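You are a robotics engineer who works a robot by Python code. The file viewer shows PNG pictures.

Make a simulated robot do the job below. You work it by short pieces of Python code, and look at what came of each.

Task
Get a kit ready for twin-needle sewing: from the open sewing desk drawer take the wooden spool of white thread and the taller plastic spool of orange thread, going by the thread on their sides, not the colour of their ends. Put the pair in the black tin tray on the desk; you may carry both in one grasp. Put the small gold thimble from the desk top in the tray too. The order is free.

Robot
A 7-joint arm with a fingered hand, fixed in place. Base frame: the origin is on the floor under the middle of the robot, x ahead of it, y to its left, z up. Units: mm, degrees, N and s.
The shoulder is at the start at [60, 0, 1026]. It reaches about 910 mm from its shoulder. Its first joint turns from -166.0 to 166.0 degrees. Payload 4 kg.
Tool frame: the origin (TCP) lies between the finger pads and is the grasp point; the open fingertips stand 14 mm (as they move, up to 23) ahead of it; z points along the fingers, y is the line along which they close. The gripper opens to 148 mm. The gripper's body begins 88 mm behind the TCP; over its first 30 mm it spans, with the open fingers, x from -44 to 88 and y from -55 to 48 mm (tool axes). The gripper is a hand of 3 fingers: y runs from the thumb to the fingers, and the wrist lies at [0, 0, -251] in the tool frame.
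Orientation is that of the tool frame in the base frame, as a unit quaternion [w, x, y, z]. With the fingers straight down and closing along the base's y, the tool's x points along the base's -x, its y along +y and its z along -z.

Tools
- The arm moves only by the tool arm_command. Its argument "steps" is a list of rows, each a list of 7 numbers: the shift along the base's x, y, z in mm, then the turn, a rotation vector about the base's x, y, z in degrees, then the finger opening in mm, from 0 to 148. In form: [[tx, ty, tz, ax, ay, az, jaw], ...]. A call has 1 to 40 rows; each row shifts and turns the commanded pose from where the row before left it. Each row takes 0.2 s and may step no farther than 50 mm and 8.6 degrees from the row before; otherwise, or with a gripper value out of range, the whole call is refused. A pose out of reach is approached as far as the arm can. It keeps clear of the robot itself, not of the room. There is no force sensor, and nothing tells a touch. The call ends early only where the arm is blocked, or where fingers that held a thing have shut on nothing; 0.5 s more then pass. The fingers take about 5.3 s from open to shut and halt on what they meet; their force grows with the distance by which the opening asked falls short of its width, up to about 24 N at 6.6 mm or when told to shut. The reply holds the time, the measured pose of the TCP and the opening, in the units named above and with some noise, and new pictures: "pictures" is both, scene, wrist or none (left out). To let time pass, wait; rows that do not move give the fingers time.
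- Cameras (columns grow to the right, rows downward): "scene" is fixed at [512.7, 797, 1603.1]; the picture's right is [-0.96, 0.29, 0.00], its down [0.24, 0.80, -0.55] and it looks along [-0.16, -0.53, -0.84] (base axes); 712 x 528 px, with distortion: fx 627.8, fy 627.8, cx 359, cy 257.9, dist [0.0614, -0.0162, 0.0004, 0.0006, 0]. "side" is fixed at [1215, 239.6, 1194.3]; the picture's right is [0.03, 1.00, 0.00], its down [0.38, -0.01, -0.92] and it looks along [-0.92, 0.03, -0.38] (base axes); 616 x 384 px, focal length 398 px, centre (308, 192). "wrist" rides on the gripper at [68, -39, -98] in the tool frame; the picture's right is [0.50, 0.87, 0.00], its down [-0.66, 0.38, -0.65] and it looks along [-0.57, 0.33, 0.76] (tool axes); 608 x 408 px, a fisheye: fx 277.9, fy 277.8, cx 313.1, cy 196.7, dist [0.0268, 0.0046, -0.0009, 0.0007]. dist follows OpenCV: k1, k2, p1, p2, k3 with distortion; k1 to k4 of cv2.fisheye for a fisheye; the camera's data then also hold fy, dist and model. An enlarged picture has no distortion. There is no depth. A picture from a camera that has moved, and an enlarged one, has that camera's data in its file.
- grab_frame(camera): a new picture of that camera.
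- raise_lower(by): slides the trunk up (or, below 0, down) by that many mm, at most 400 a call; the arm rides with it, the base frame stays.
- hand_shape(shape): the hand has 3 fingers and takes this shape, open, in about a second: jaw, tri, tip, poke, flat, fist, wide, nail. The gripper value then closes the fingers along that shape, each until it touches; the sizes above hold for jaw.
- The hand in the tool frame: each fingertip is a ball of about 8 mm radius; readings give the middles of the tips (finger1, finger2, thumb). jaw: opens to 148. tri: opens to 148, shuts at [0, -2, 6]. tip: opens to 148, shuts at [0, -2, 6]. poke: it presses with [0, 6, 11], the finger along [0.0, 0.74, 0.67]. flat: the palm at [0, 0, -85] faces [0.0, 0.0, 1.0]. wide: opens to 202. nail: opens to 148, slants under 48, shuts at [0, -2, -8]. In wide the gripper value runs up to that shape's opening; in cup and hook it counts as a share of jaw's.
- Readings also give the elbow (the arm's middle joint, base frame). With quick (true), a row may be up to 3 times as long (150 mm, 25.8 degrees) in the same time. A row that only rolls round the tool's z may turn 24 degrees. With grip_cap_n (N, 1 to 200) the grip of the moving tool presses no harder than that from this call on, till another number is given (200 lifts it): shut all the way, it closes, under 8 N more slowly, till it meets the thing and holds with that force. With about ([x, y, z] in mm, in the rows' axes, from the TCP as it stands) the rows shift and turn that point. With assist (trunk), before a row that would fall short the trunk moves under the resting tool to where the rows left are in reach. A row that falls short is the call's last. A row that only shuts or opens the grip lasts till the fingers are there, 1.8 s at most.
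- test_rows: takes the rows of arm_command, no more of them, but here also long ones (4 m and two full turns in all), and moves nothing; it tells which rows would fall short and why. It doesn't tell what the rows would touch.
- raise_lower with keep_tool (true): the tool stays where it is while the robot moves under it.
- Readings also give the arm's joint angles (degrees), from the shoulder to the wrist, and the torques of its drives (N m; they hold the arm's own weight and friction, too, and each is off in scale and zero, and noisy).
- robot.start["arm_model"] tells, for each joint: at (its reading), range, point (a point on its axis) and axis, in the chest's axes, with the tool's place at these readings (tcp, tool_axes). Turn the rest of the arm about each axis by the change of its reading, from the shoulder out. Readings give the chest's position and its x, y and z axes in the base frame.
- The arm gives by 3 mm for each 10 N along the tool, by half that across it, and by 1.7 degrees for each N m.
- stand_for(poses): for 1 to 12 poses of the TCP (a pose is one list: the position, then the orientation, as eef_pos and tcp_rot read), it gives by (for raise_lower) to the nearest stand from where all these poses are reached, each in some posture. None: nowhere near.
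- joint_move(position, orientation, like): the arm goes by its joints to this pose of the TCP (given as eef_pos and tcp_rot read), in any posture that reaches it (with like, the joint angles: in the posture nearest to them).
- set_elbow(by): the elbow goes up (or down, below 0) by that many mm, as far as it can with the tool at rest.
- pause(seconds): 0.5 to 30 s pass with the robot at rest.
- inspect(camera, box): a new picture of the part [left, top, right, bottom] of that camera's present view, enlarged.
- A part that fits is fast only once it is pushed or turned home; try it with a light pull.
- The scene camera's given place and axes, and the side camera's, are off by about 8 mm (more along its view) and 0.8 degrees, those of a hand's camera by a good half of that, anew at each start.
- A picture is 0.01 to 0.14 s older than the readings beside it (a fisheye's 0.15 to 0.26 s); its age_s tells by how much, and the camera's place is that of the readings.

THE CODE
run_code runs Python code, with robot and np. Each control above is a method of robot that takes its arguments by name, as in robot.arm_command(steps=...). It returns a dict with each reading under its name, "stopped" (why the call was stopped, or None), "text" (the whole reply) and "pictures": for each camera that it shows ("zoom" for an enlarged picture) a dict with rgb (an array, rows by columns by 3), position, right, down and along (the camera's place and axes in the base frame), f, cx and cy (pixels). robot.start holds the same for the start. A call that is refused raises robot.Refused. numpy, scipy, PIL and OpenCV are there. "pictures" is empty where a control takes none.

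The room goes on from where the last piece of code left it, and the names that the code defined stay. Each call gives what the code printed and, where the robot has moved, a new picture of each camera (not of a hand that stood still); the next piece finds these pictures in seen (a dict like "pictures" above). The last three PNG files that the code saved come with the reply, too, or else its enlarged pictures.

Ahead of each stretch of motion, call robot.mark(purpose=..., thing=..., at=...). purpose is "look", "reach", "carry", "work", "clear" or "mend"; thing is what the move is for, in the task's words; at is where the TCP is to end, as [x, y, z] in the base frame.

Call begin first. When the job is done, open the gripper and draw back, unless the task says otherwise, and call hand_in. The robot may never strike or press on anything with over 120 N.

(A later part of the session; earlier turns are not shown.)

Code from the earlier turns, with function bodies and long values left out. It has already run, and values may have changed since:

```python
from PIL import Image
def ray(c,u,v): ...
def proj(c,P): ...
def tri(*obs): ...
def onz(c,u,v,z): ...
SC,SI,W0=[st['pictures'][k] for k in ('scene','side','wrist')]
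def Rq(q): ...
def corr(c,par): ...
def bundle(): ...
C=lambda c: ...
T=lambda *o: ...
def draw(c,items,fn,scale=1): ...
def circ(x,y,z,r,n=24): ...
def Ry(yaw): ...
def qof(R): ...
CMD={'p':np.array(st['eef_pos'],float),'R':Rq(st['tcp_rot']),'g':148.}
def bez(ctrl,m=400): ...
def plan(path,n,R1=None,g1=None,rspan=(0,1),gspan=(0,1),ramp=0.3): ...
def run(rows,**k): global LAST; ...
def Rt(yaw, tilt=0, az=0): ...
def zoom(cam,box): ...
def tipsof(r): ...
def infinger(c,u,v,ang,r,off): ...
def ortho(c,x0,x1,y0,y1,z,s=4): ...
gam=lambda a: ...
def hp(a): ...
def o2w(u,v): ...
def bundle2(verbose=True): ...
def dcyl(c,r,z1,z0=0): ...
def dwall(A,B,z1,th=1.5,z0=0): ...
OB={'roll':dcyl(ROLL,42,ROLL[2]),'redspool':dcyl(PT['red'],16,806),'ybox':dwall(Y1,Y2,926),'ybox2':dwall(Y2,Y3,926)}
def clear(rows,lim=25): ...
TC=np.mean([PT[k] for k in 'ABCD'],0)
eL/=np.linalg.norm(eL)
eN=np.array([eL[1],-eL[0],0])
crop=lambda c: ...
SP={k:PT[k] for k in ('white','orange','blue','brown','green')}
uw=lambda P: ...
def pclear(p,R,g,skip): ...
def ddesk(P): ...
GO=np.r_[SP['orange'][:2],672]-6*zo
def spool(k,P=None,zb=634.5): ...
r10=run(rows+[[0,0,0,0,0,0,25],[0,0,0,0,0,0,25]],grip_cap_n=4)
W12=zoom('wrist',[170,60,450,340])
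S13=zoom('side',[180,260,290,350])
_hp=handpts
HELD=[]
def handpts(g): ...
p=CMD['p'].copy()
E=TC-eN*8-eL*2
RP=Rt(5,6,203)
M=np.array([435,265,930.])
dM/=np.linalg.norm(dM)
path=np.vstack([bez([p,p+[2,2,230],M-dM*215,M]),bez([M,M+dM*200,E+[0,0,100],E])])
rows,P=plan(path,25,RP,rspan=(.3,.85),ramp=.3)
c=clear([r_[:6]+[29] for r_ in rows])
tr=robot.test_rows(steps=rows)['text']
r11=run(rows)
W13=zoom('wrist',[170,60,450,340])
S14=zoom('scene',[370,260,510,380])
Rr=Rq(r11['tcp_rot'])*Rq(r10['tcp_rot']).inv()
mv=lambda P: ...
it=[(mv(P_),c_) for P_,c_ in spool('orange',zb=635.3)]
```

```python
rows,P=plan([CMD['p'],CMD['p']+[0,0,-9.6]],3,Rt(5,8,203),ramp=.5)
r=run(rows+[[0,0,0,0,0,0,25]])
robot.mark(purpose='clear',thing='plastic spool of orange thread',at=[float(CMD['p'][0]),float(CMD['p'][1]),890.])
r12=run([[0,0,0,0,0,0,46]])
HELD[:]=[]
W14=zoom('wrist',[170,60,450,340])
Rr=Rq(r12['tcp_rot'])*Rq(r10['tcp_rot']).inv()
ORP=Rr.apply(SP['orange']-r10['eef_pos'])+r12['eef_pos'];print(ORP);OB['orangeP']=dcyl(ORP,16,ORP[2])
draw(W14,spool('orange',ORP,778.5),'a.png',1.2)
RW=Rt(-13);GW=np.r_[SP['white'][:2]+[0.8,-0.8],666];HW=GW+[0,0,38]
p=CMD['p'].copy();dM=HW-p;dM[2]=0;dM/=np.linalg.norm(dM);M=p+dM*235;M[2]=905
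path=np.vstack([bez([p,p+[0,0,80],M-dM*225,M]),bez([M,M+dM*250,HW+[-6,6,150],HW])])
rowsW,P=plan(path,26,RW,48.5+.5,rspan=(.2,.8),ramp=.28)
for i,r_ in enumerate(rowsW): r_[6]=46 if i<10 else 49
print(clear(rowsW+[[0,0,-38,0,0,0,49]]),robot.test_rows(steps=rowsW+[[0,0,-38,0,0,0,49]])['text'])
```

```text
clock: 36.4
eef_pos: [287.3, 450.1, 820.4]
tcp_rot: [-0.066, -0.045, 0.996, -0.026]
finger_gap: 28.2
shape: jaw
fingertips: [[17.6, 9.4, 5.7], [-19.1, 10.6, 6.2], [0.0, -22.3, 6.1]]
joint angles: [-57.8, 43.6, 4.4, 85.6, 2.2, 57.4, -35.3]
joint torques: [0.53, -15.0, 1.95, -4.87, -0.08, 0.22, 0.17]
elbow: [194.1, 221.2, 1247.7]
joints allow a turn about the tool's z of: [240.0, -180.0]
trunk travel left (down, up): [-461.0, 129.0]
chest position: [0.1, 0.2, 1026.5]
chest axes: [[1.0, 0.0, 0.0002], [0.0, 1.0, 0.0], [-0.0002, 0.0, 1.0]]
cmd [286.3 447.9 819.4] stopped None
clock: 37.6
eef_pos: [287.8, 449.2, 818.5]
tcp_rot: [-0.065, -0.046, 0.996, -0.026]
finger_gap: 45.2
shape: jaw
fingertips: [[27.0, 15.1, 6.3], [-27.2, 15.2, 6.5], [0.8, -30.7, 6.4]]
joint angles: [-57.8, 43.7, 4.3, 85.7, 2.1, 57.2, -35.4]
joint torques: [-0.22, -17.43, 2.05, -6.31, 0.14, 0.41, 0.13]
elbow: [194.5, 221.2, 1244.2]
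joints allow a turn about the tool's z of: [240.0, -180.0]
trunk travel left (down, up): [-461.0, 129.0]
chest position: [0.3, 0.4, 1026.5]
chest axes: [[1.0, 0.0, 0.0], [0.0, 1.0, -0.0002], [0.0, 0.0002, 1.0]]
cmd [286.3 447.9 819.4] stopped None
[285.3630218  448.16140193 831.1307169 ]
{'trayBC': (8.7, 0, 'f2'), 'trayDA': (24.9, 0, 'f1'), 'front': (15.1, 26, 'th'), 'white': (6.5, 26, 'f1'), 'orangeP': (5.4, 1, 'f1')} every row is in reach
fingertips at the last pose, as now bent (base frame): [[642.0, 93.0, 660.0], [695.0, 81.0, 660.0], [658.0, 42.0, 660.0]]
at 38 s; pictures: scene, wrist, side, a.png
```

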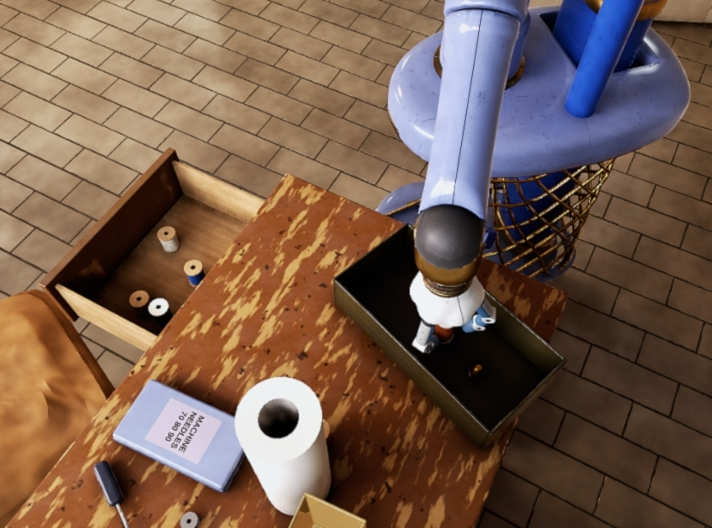

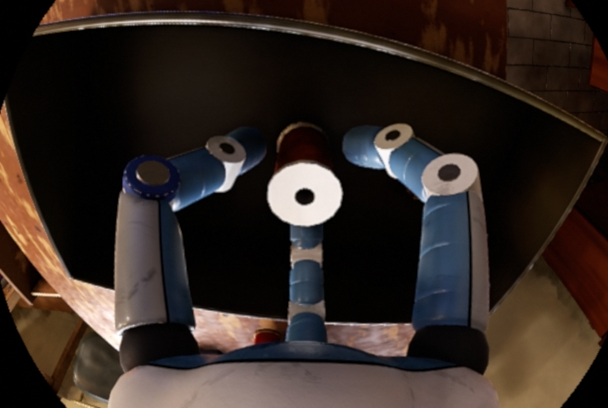

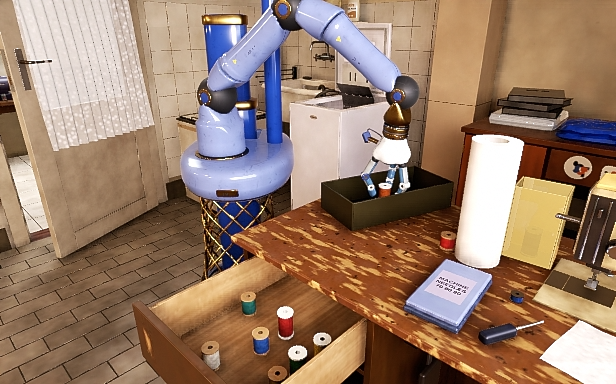

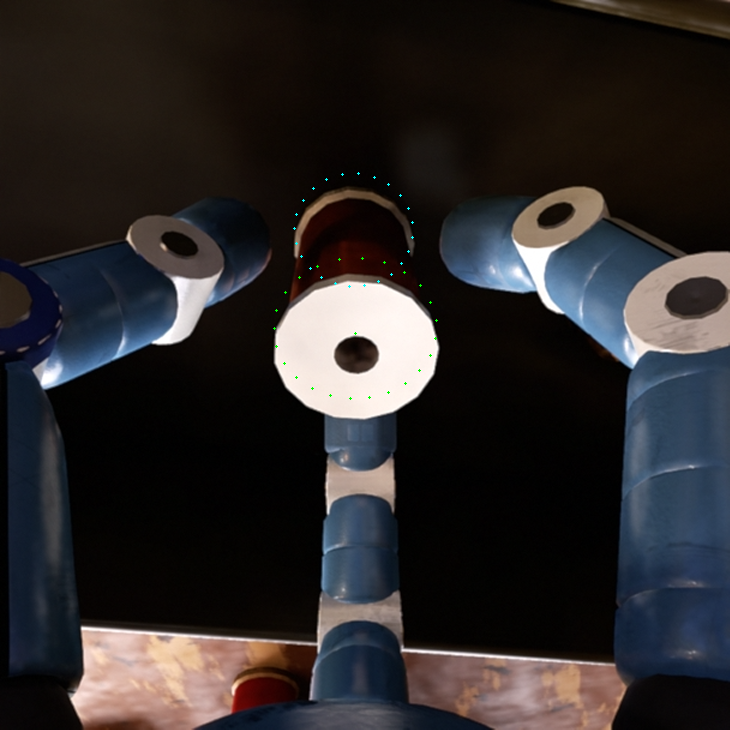

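```python
ORP=onz(C(W14),356/1.2,354.5/1.2,833);OB['orangeP']=dcyl(ORP,16,833);print(ORP)
q=p+[0,0,20]
path=np.vstack([[p],bez([q,q+[0,0,65],M-dM*225,M]),bez([M,M+dM*250,HW+[-6,6,150],HW])])
rowsW,P=plan(path,26,RW,49,rspan=(.2,.8),ramp=.28)
for i,r_ in enumerate(rowsW): r_[6]=46 if i<10 else 49.2
print(clear(rowsW))
robot.mark(purpose='reach',thing='wooden spool of white thread',at=GW.tolist())
r13=run(rowsW)
W15=zoom('wrist',[170,40,450,320]);S15=zoom('side',[150,290,270,384]);S16=zoom('scene',[95,170,235,280])
it=spool('white')+[(tipsof(LAST),(255,0,0))]
draw(W15,it,'a.png',1.5);draw(S15,it,'b.png',1.6);draw(S16,it,'c.png',1.2)
```

```text
[288.5 450.4 833. ]
{'trayBC': (8.7, 0, 'f2'), 'trayDA': (24.9, 0, 'f1'), 'front': (15.1, 25, 'th'), 'white': (18.6, 25, 'f1'), 'orangeP': (1.8, 0, 'f2')}
clock: 43.3
eef_pos: [665.4, 71.3, 703.5]
tcp_rot: [-0.001, 0.113, 0.994, -0.001]
finger_gap: 48.0
shape: jaw
fingertips: [[29.0, 15.8, 6.7], [-28.3, 16.6, 5.8], [-0.2, -33.5, 5.8]]
joint angles: [-9.5, 68.8, -5.7, 57.2, 6.4, 54.5, -73.3]
joint torques: [-0.25, -20.3, 1.08, -6.89, 0.0, 0.18, 0.18]
elbow: [381.5, 50.6, 1113.4]
joints allow a turn about the tool's z of: [270.0, -120.0]
trunk travel left (down, up): [-461.0, 129.0]
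chest position: [0.4, 0.3, 1026.7]
chest axes: [[1.0, 0.0, -0.0001], [0.0, 1.0, -0.0001], [0.0001, 0.0001, 1.0]]
cmd [663.8  71.1 704. ] stopped None
at 43 s; pictures: scene, wrist, side, a.png, b.png, c.png
```

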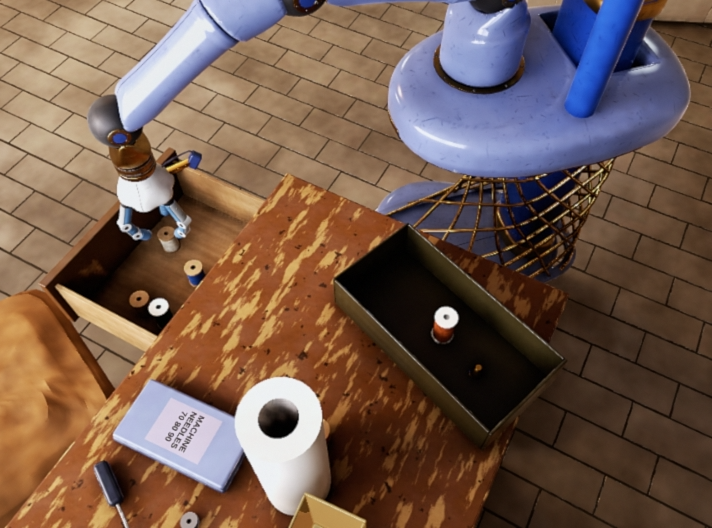

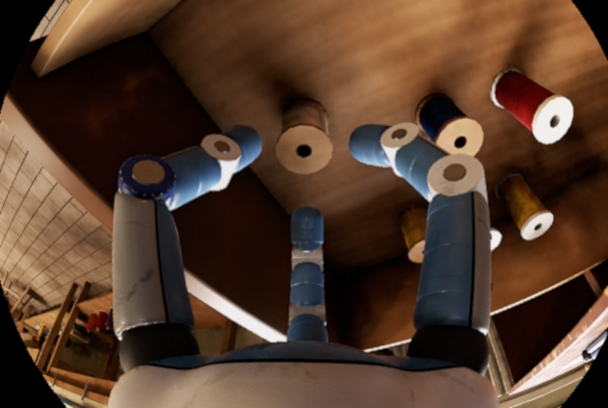

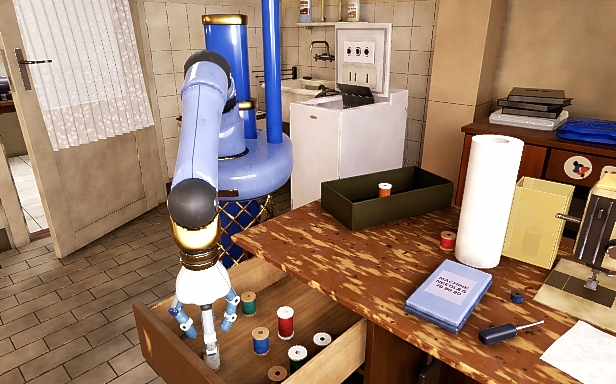

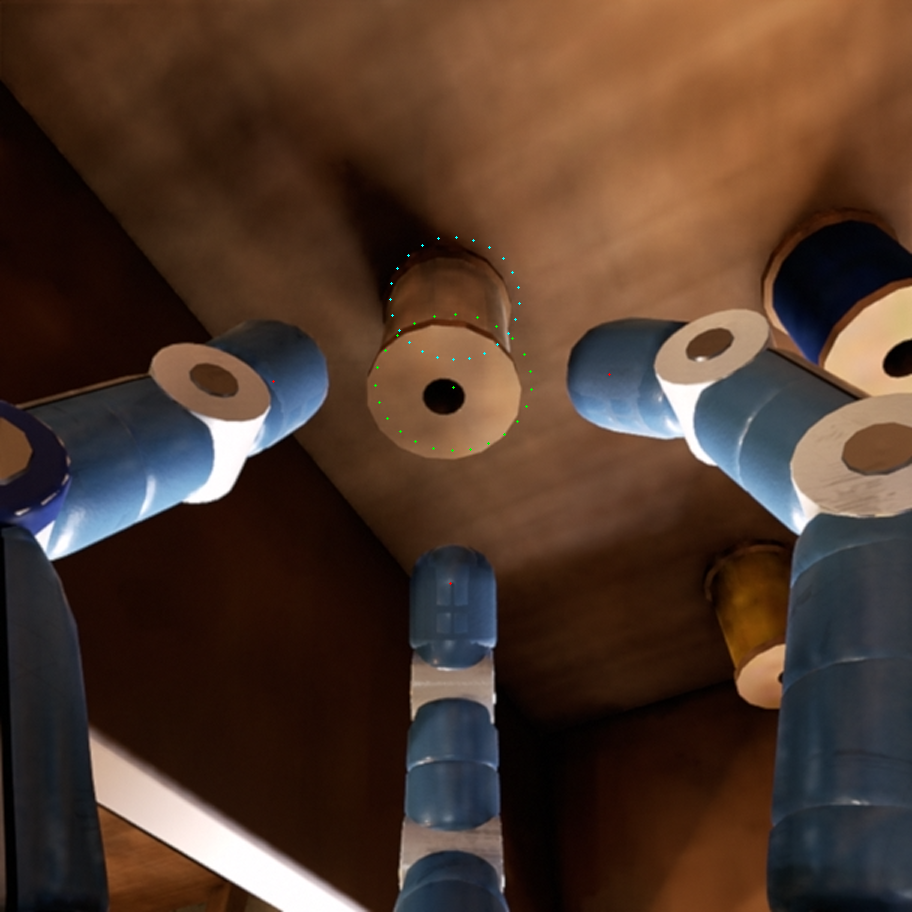

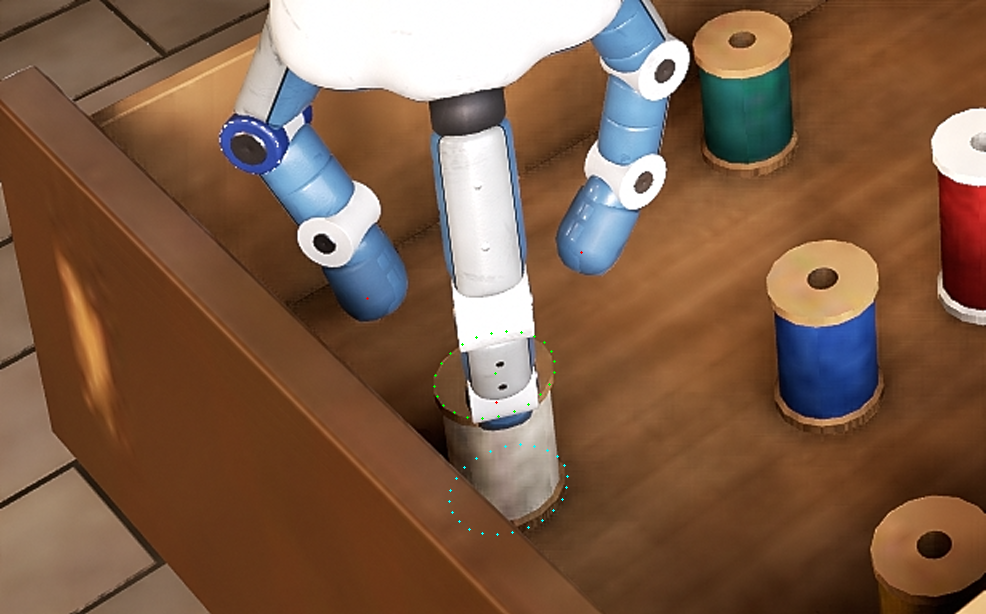

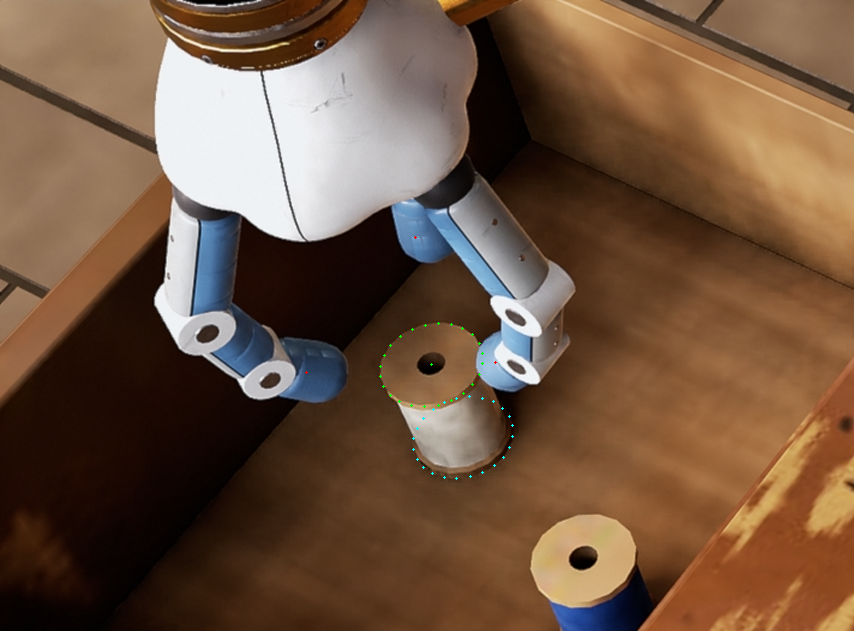

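```python
WP=onz(C(W15),444/1.5,396.5/1.5,675.4);print(WP)
d=np.r_[WP[:2]-np.array(LAST['eef_pos'][:2]),-37.5];print(d)
rows,P=plan([CMD['p'],CMD['p']+d],6,ramp=.4)
r14=run(rows+[[0,0,0,0,0,0,24.5],[0,0,0,0,0,0,24.5]],grip_cap_n=4)
W16=zoom('wrist',[170,60,450,340]);S17=zoom('scene',[95,180,235,290])
it=spool('white',WP,635.4)+[(tipsof(LAST),(255,0,0))]
draw(W16,it,'a.png',1.2);draw(S17,it,'b.png',1.2)
```

```text
[665.8  70.7 675.4]
[  0.4  -0.6 -37.5]
clock: 46.2
eef_pos: [664.9, 71.2, 667.9]
tcp_rot: [-0.001, 0.113, 0.994, -0.001]
finger_gap: 29.3
shape: jaw
fingertips: [[18.0, 11.4, 5.0], [-18.9, 10.5, 5.7], [-0.3, -21.6, 5.7]]
joint angles: [-9.2, 73.6, -5.3, 54.5, 6.3, 52.4, -73.1]
joint torques: [0.49, -21.05, 0.86, -6.39, 0.0, 0.28, 0.15]
elbow: [389.9, 51.1, 1087.1]
joints allow a turn about the tool's z of: [270.0, -120.0]
trunk travel left (down, up): [-461.0, 129.0]
chest position: [0.5, 0.3, 1026.7]
chest axes: [[1.0, 0.0, -0.0002], [0.0, 1.0, -0.0001], [0.0002, 0.0001, 1.0]]
cmd [664.2  70.5 666.5] stopped None
at 46 s; pictures: scene, wrist, side, a.png, b.png
```

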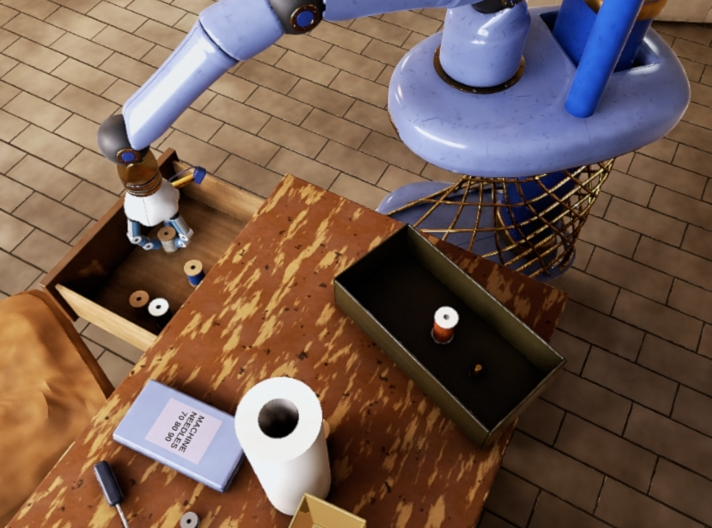

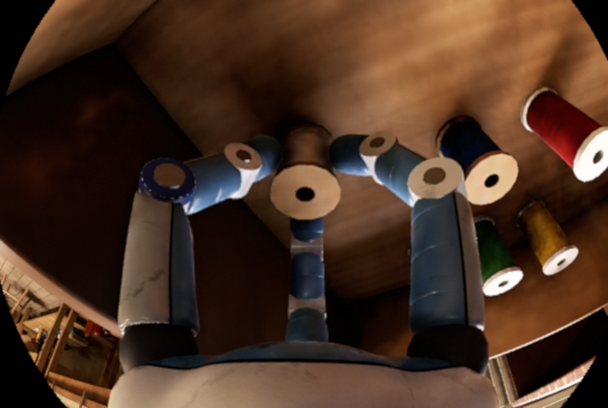

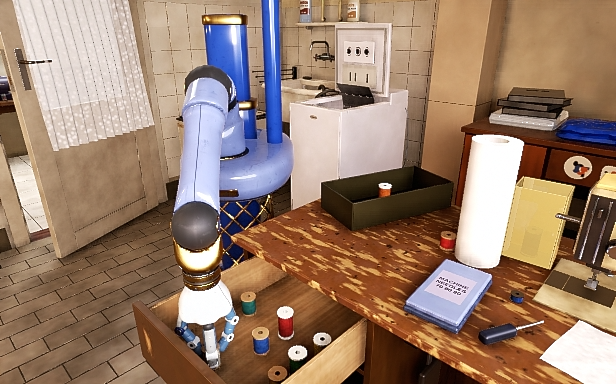

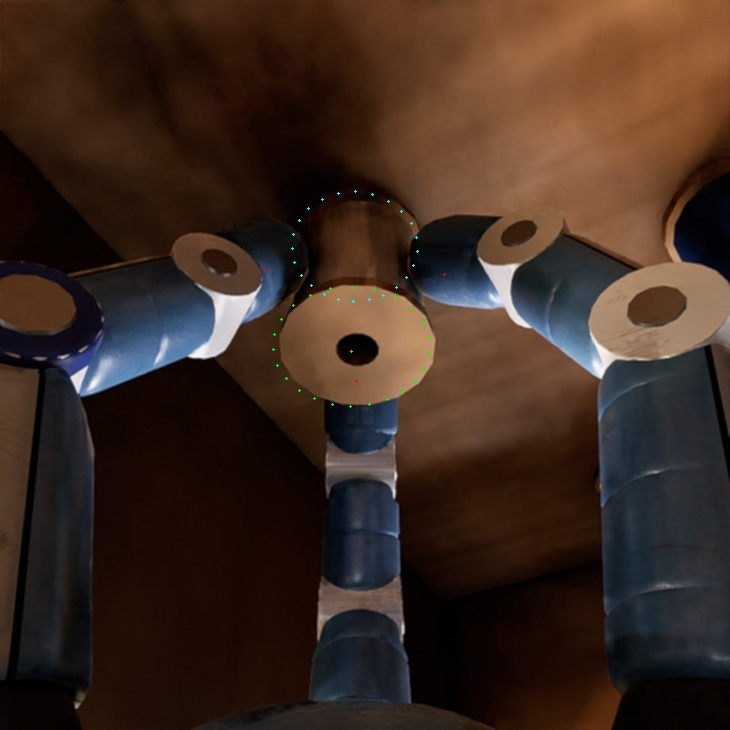

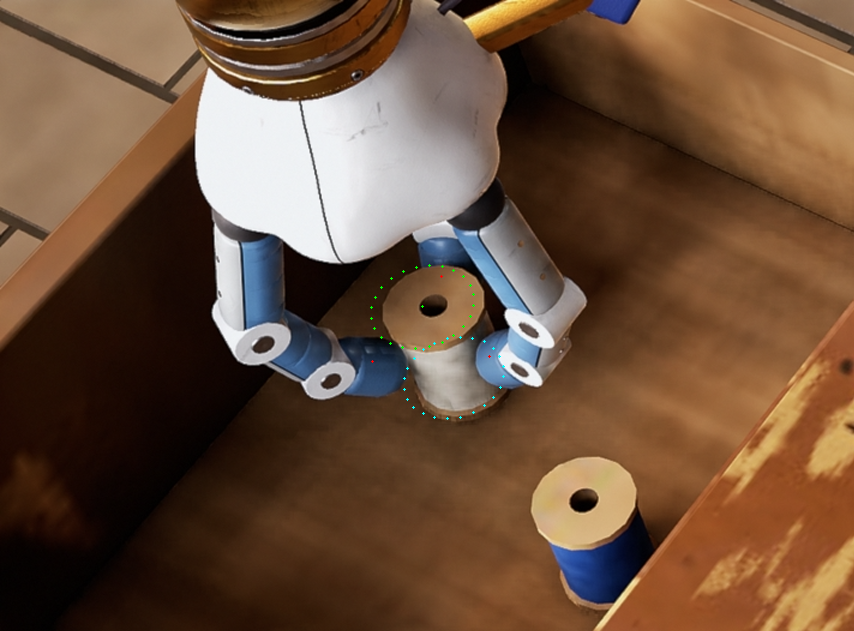

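```python
OB.pop('white');best=[]
for yaw in range(-20,31,5):
    for a in range(-82,-58,2):
        for b in range(-20,9,4):
            E=TC+eL*a+eN*b;E[2]=809.7
            c=pclear(E,Rt(yaw),46,'deskedge');best.append((min(list(c.values())+[20]),yaw,a,b))
best.sort(reverse=True);print(best[:8])
_,yw,a,b=best[0];E=TC+eL*a+eN*b;E[2]=818
HELD[:]=[[0,0,5,17],[0,0,18,20]]
p=CMD['p'].copy();dM=E-p;dM[2]=0;L=np.linalg.norm(dM);dM/=L;M=p+dM*L*.55;M[2]=920
q=p+[0,0,30];E2_=E+[0,0,15]
path=np.vstack([[p],bez([q,q+[-3,3,190],M-dM*L*.52,M]),bez([M,M+dM*L*.43,E2_+[0,0,85],E2_]),[E]])
rows,P=plan(path,25,Rt(yw),rspan=(.3,.8),ramp=.3)
print(clear([r_[:6]+[29] for r_ in rows],35),robot.test_rows(steps=rows)['text'])
```

```text
[(15.6, 0, -66, -12), (15.6, -5, -68, -16), (15.3, -5, -66, -16), (15.1, 0, -64, -12), (15.1, -5, -70, -16), (14.8, 0, -68, -12), (14.3, -5, -64, -16), (14.2, -5, -70, -12)]
{'trayAB': (23.5, 24, 'th'), 'trayBC': (23.1, 24, 'f2'), 'trayDA': (20.7, 24, 'f1'), 'deskedge': (4.4, 24, 'held'), 'front': (17.6, 1, 'th'), 'blue': (34.3, 0, 'f1'), 'orangeP': (17.4, 24, 'f1')} every row is in reach
fingertips at the last pose, as now bent (base frame): [[292.0, 401.0, 813.0], [330.0, 401.0, 813.0], [311.0, 369.0, 812.0]]
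at 46 s; pictures: scene, wrist, side
```

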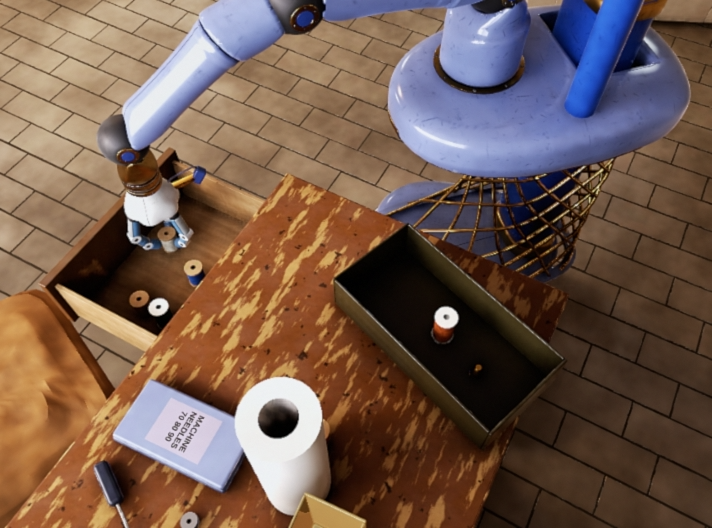

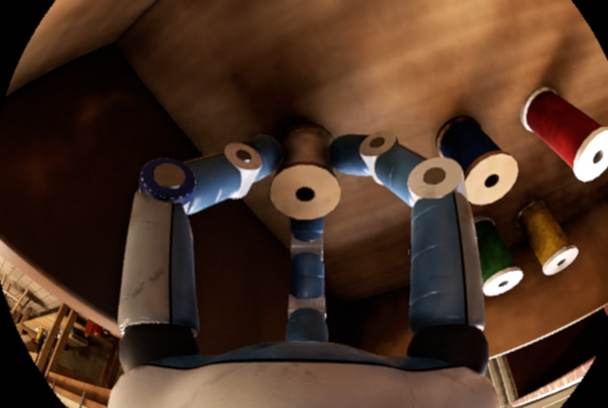

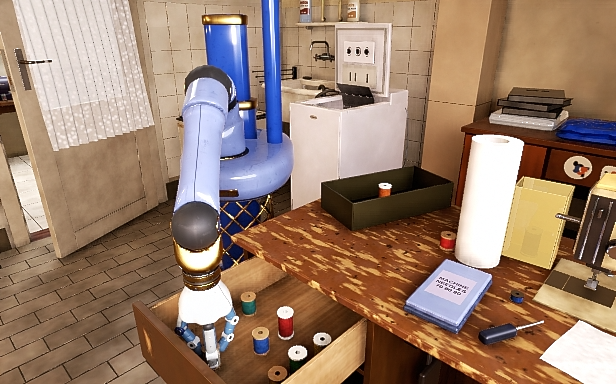

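```python
E[2]=809.9
path=np.vstack([path[:-1],[E]])
rows,P=plan(path,28,Rt(yw),rspan=(.3,.8),ramp=.36)
print(P[-6:].round(1))
robot.mark(purpose='carry',thing='wooden spool of white thread',at=E.tolist())
r15=run(rows)
W17=zoom('wrist',[170,60,450,340])
```

```text
[[312.  386.2 876.7]
 [310.  388.  853.6]
 [309.7 388.2 834.8]
 [309.7 388.2 821.1]
 [309.7 388.2 812.7]
 [309.7 388.2 809.9]]
clock: 52.1
eef_pos: [311.5, 389.8, 810.4]
tcp_rot: [-0.003, -0.001, 1.0, 0.002]
finger_gap: 28.3
shape: jaw
fingertips: [[18.6, 11.4, 6.4], [-18.6, 10.8, 6.1], [0.3, -21.1, 4.5]]
joint angles: [-55.2, 35.2, 2.5, 103.6, -1.8, 41.4, -31.5]
joint torques: [0.45, -13.28, 1.49, -4.34, -0.04, 0.35, 0.09]
elbow: [185.8, 185.7, 1280.5]
joints allow a turn about the tool's z of: [250.0, -190.0]
trunk travel left (down, up): [-461.0, 129.0]
chest position: [0.2, 0.3, 1027.0]
chest axes: [[1.0, 0.0, 0.0001], [0.0, 1.0, 0.0], [-0.0001, 0.0, 1.0]]
cmd [309.7 388.2 809.9] stopped None
at 52 s; pictures: scene, wrist, side, 114_zoom.png
```

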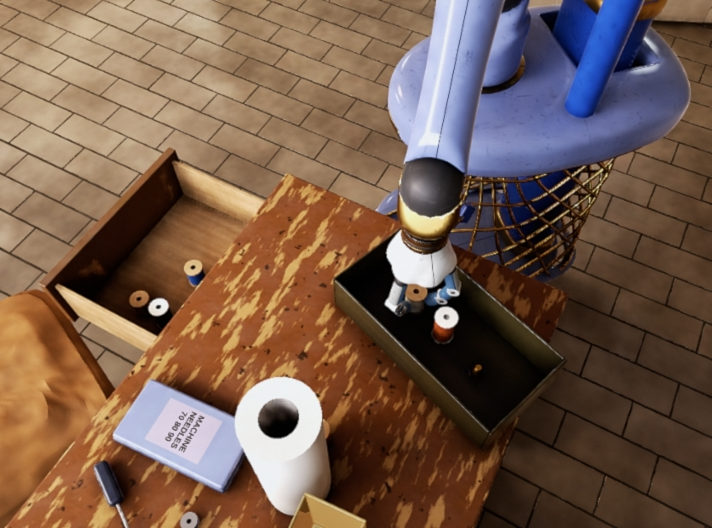

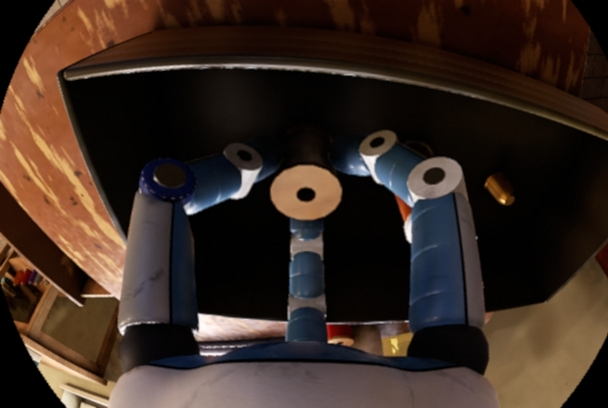

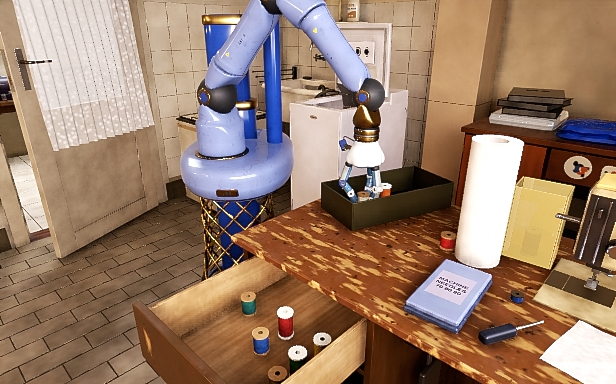

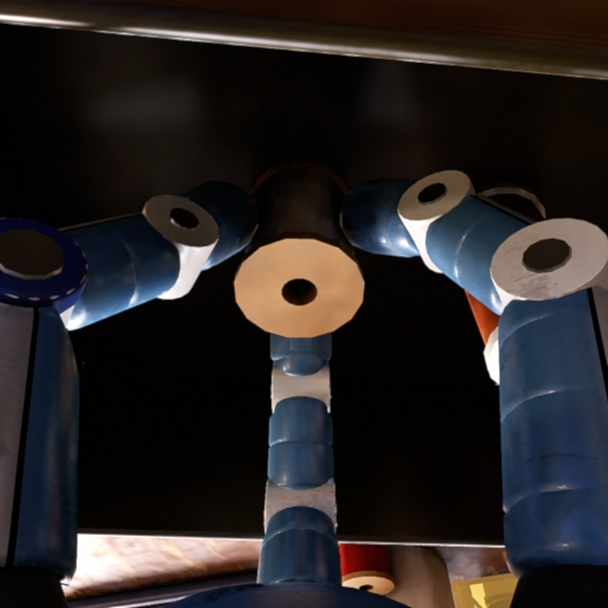

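```python
p=CMD['p'].copy();F=p+[0,0,200]
robot.mark(purpose='clear',thing='wooden spool of white thread',at=F.tolist())
CMD['g']=48
rows,P=plan([p,F],14,g1=100,gspan=(.4,1),ramp=.35)
r=run([[0,0,0,0,0,0,48]]+rows)
A=zoom('scene',[320,210,580,450]);Image.fromarray(gam(A['rgb'])).save('a.png')
for cam,ref,fn in (('scene',SC,'b.png'),('side',SI,'c.png')):
    now=robot.grab_frame(camera=cam)['pictures'][cam]['rgb']
    Image.fromarray(np.hstack([now,np.clip(np.abs(now.astype(int)-ref['rgb'])*3,0,255).astype(np.uint8)])).save(fn)
```

```text
clock: 56.6
eef_pos: [310.5, 389.5, 1009.8]
tcp_rot: [-0.003, -0.001, 1.0, 0.001]
finger_gap: 98.7
shape: jaw
fingertips: [[50.3, 28.6, 5.5], [-49.1, 29.2, 5.6], [0.1, -57.9, 5.9]]
joint angles: [-55.4, 19.5, 2.2, 89.4, -0.5, 71.3, -32.5]
joint torques: [0.32, -12.58, 1.51, -7.77, 0.01, 0.3, 0.16]
elbow: [143.2, 119.1, 1330.8]
joints allow a turn about the tool's z of: [250.0, -150.0]
trunk travel left (down, up): [-461.0, 129.0]
chest position: [0.3, -0.2, 1025.9]
chest axes: [[1.0, 0.0, 0.0], [0.0, 1.0, -0.0002], [0.0, 0.0002, 1.0]]
cmd [ 309.7  388.2 1009.9] stopped None
at 57 s; pictures: scene, wrist, side, a.png, b.png, c.png
```

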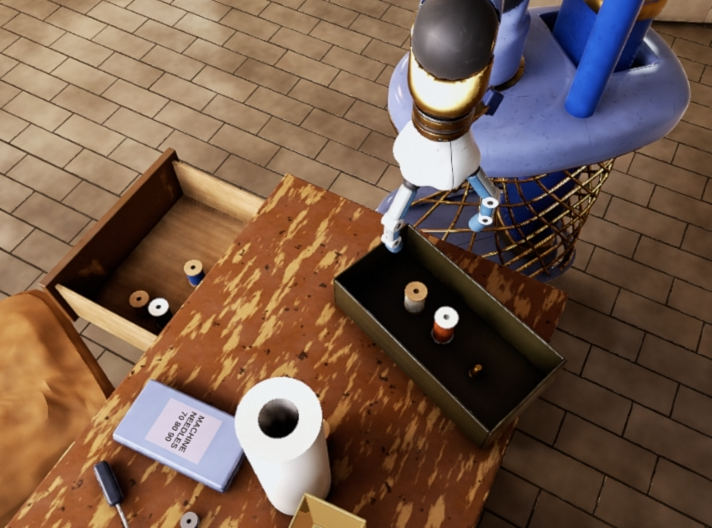

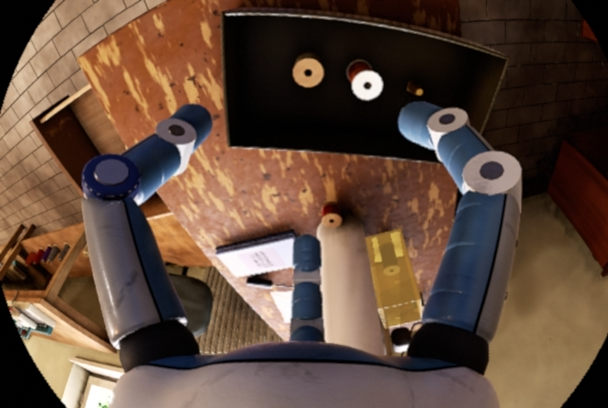

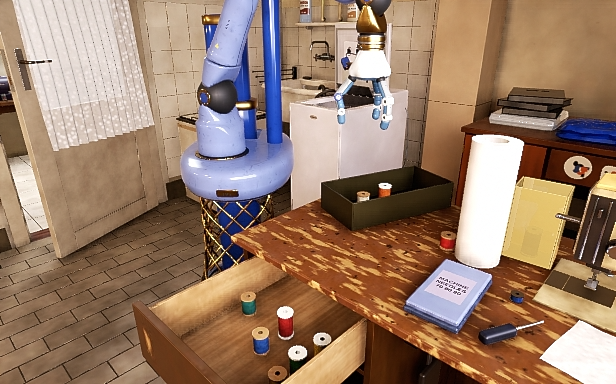

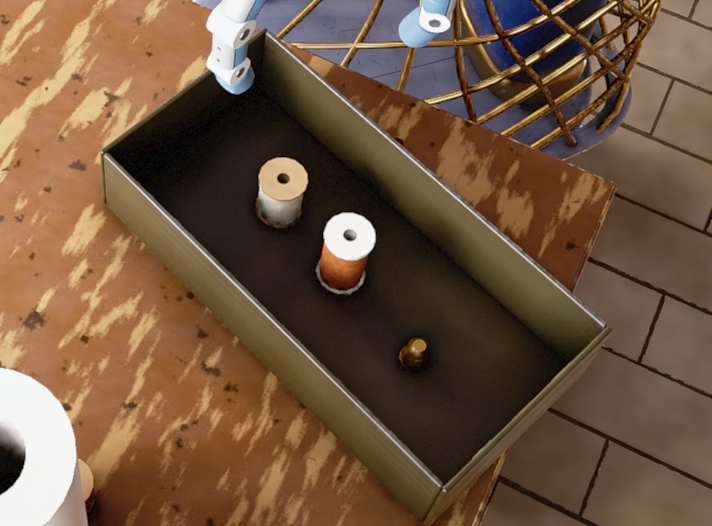

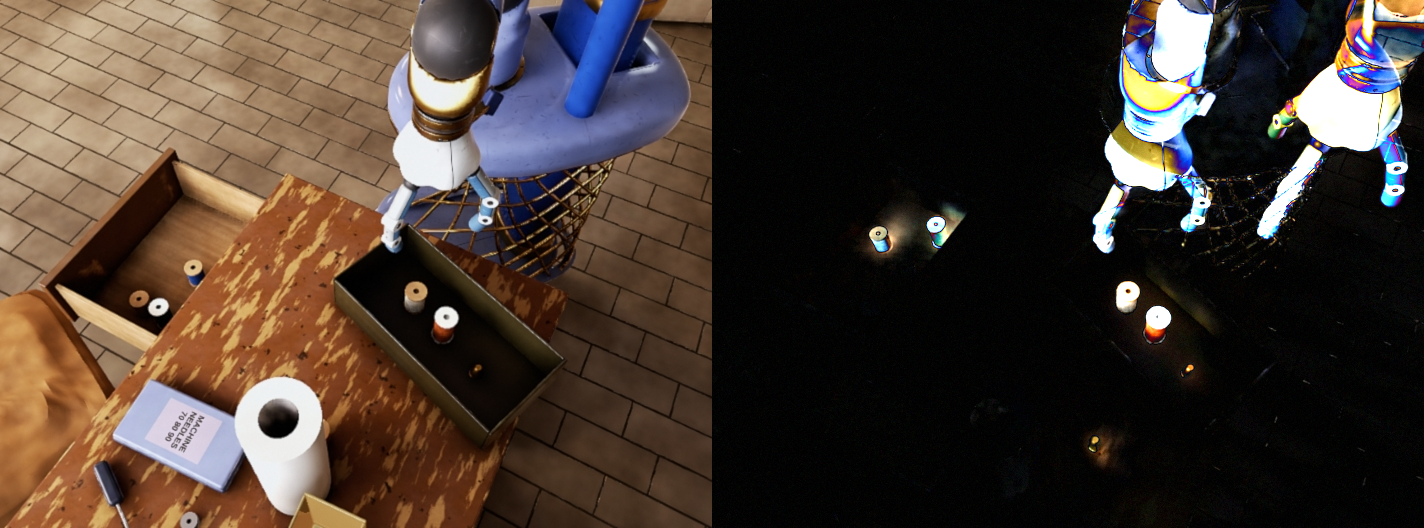

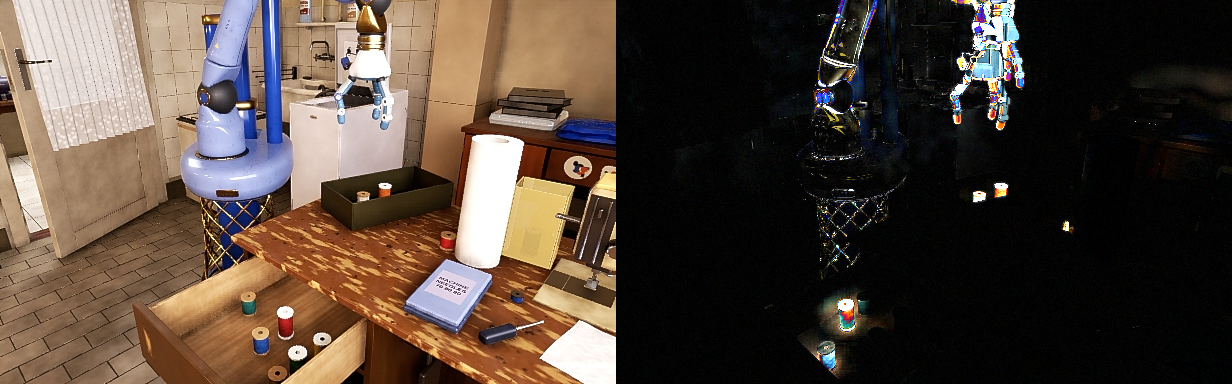

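Request:
hand_in()

```text
Handed in.
```

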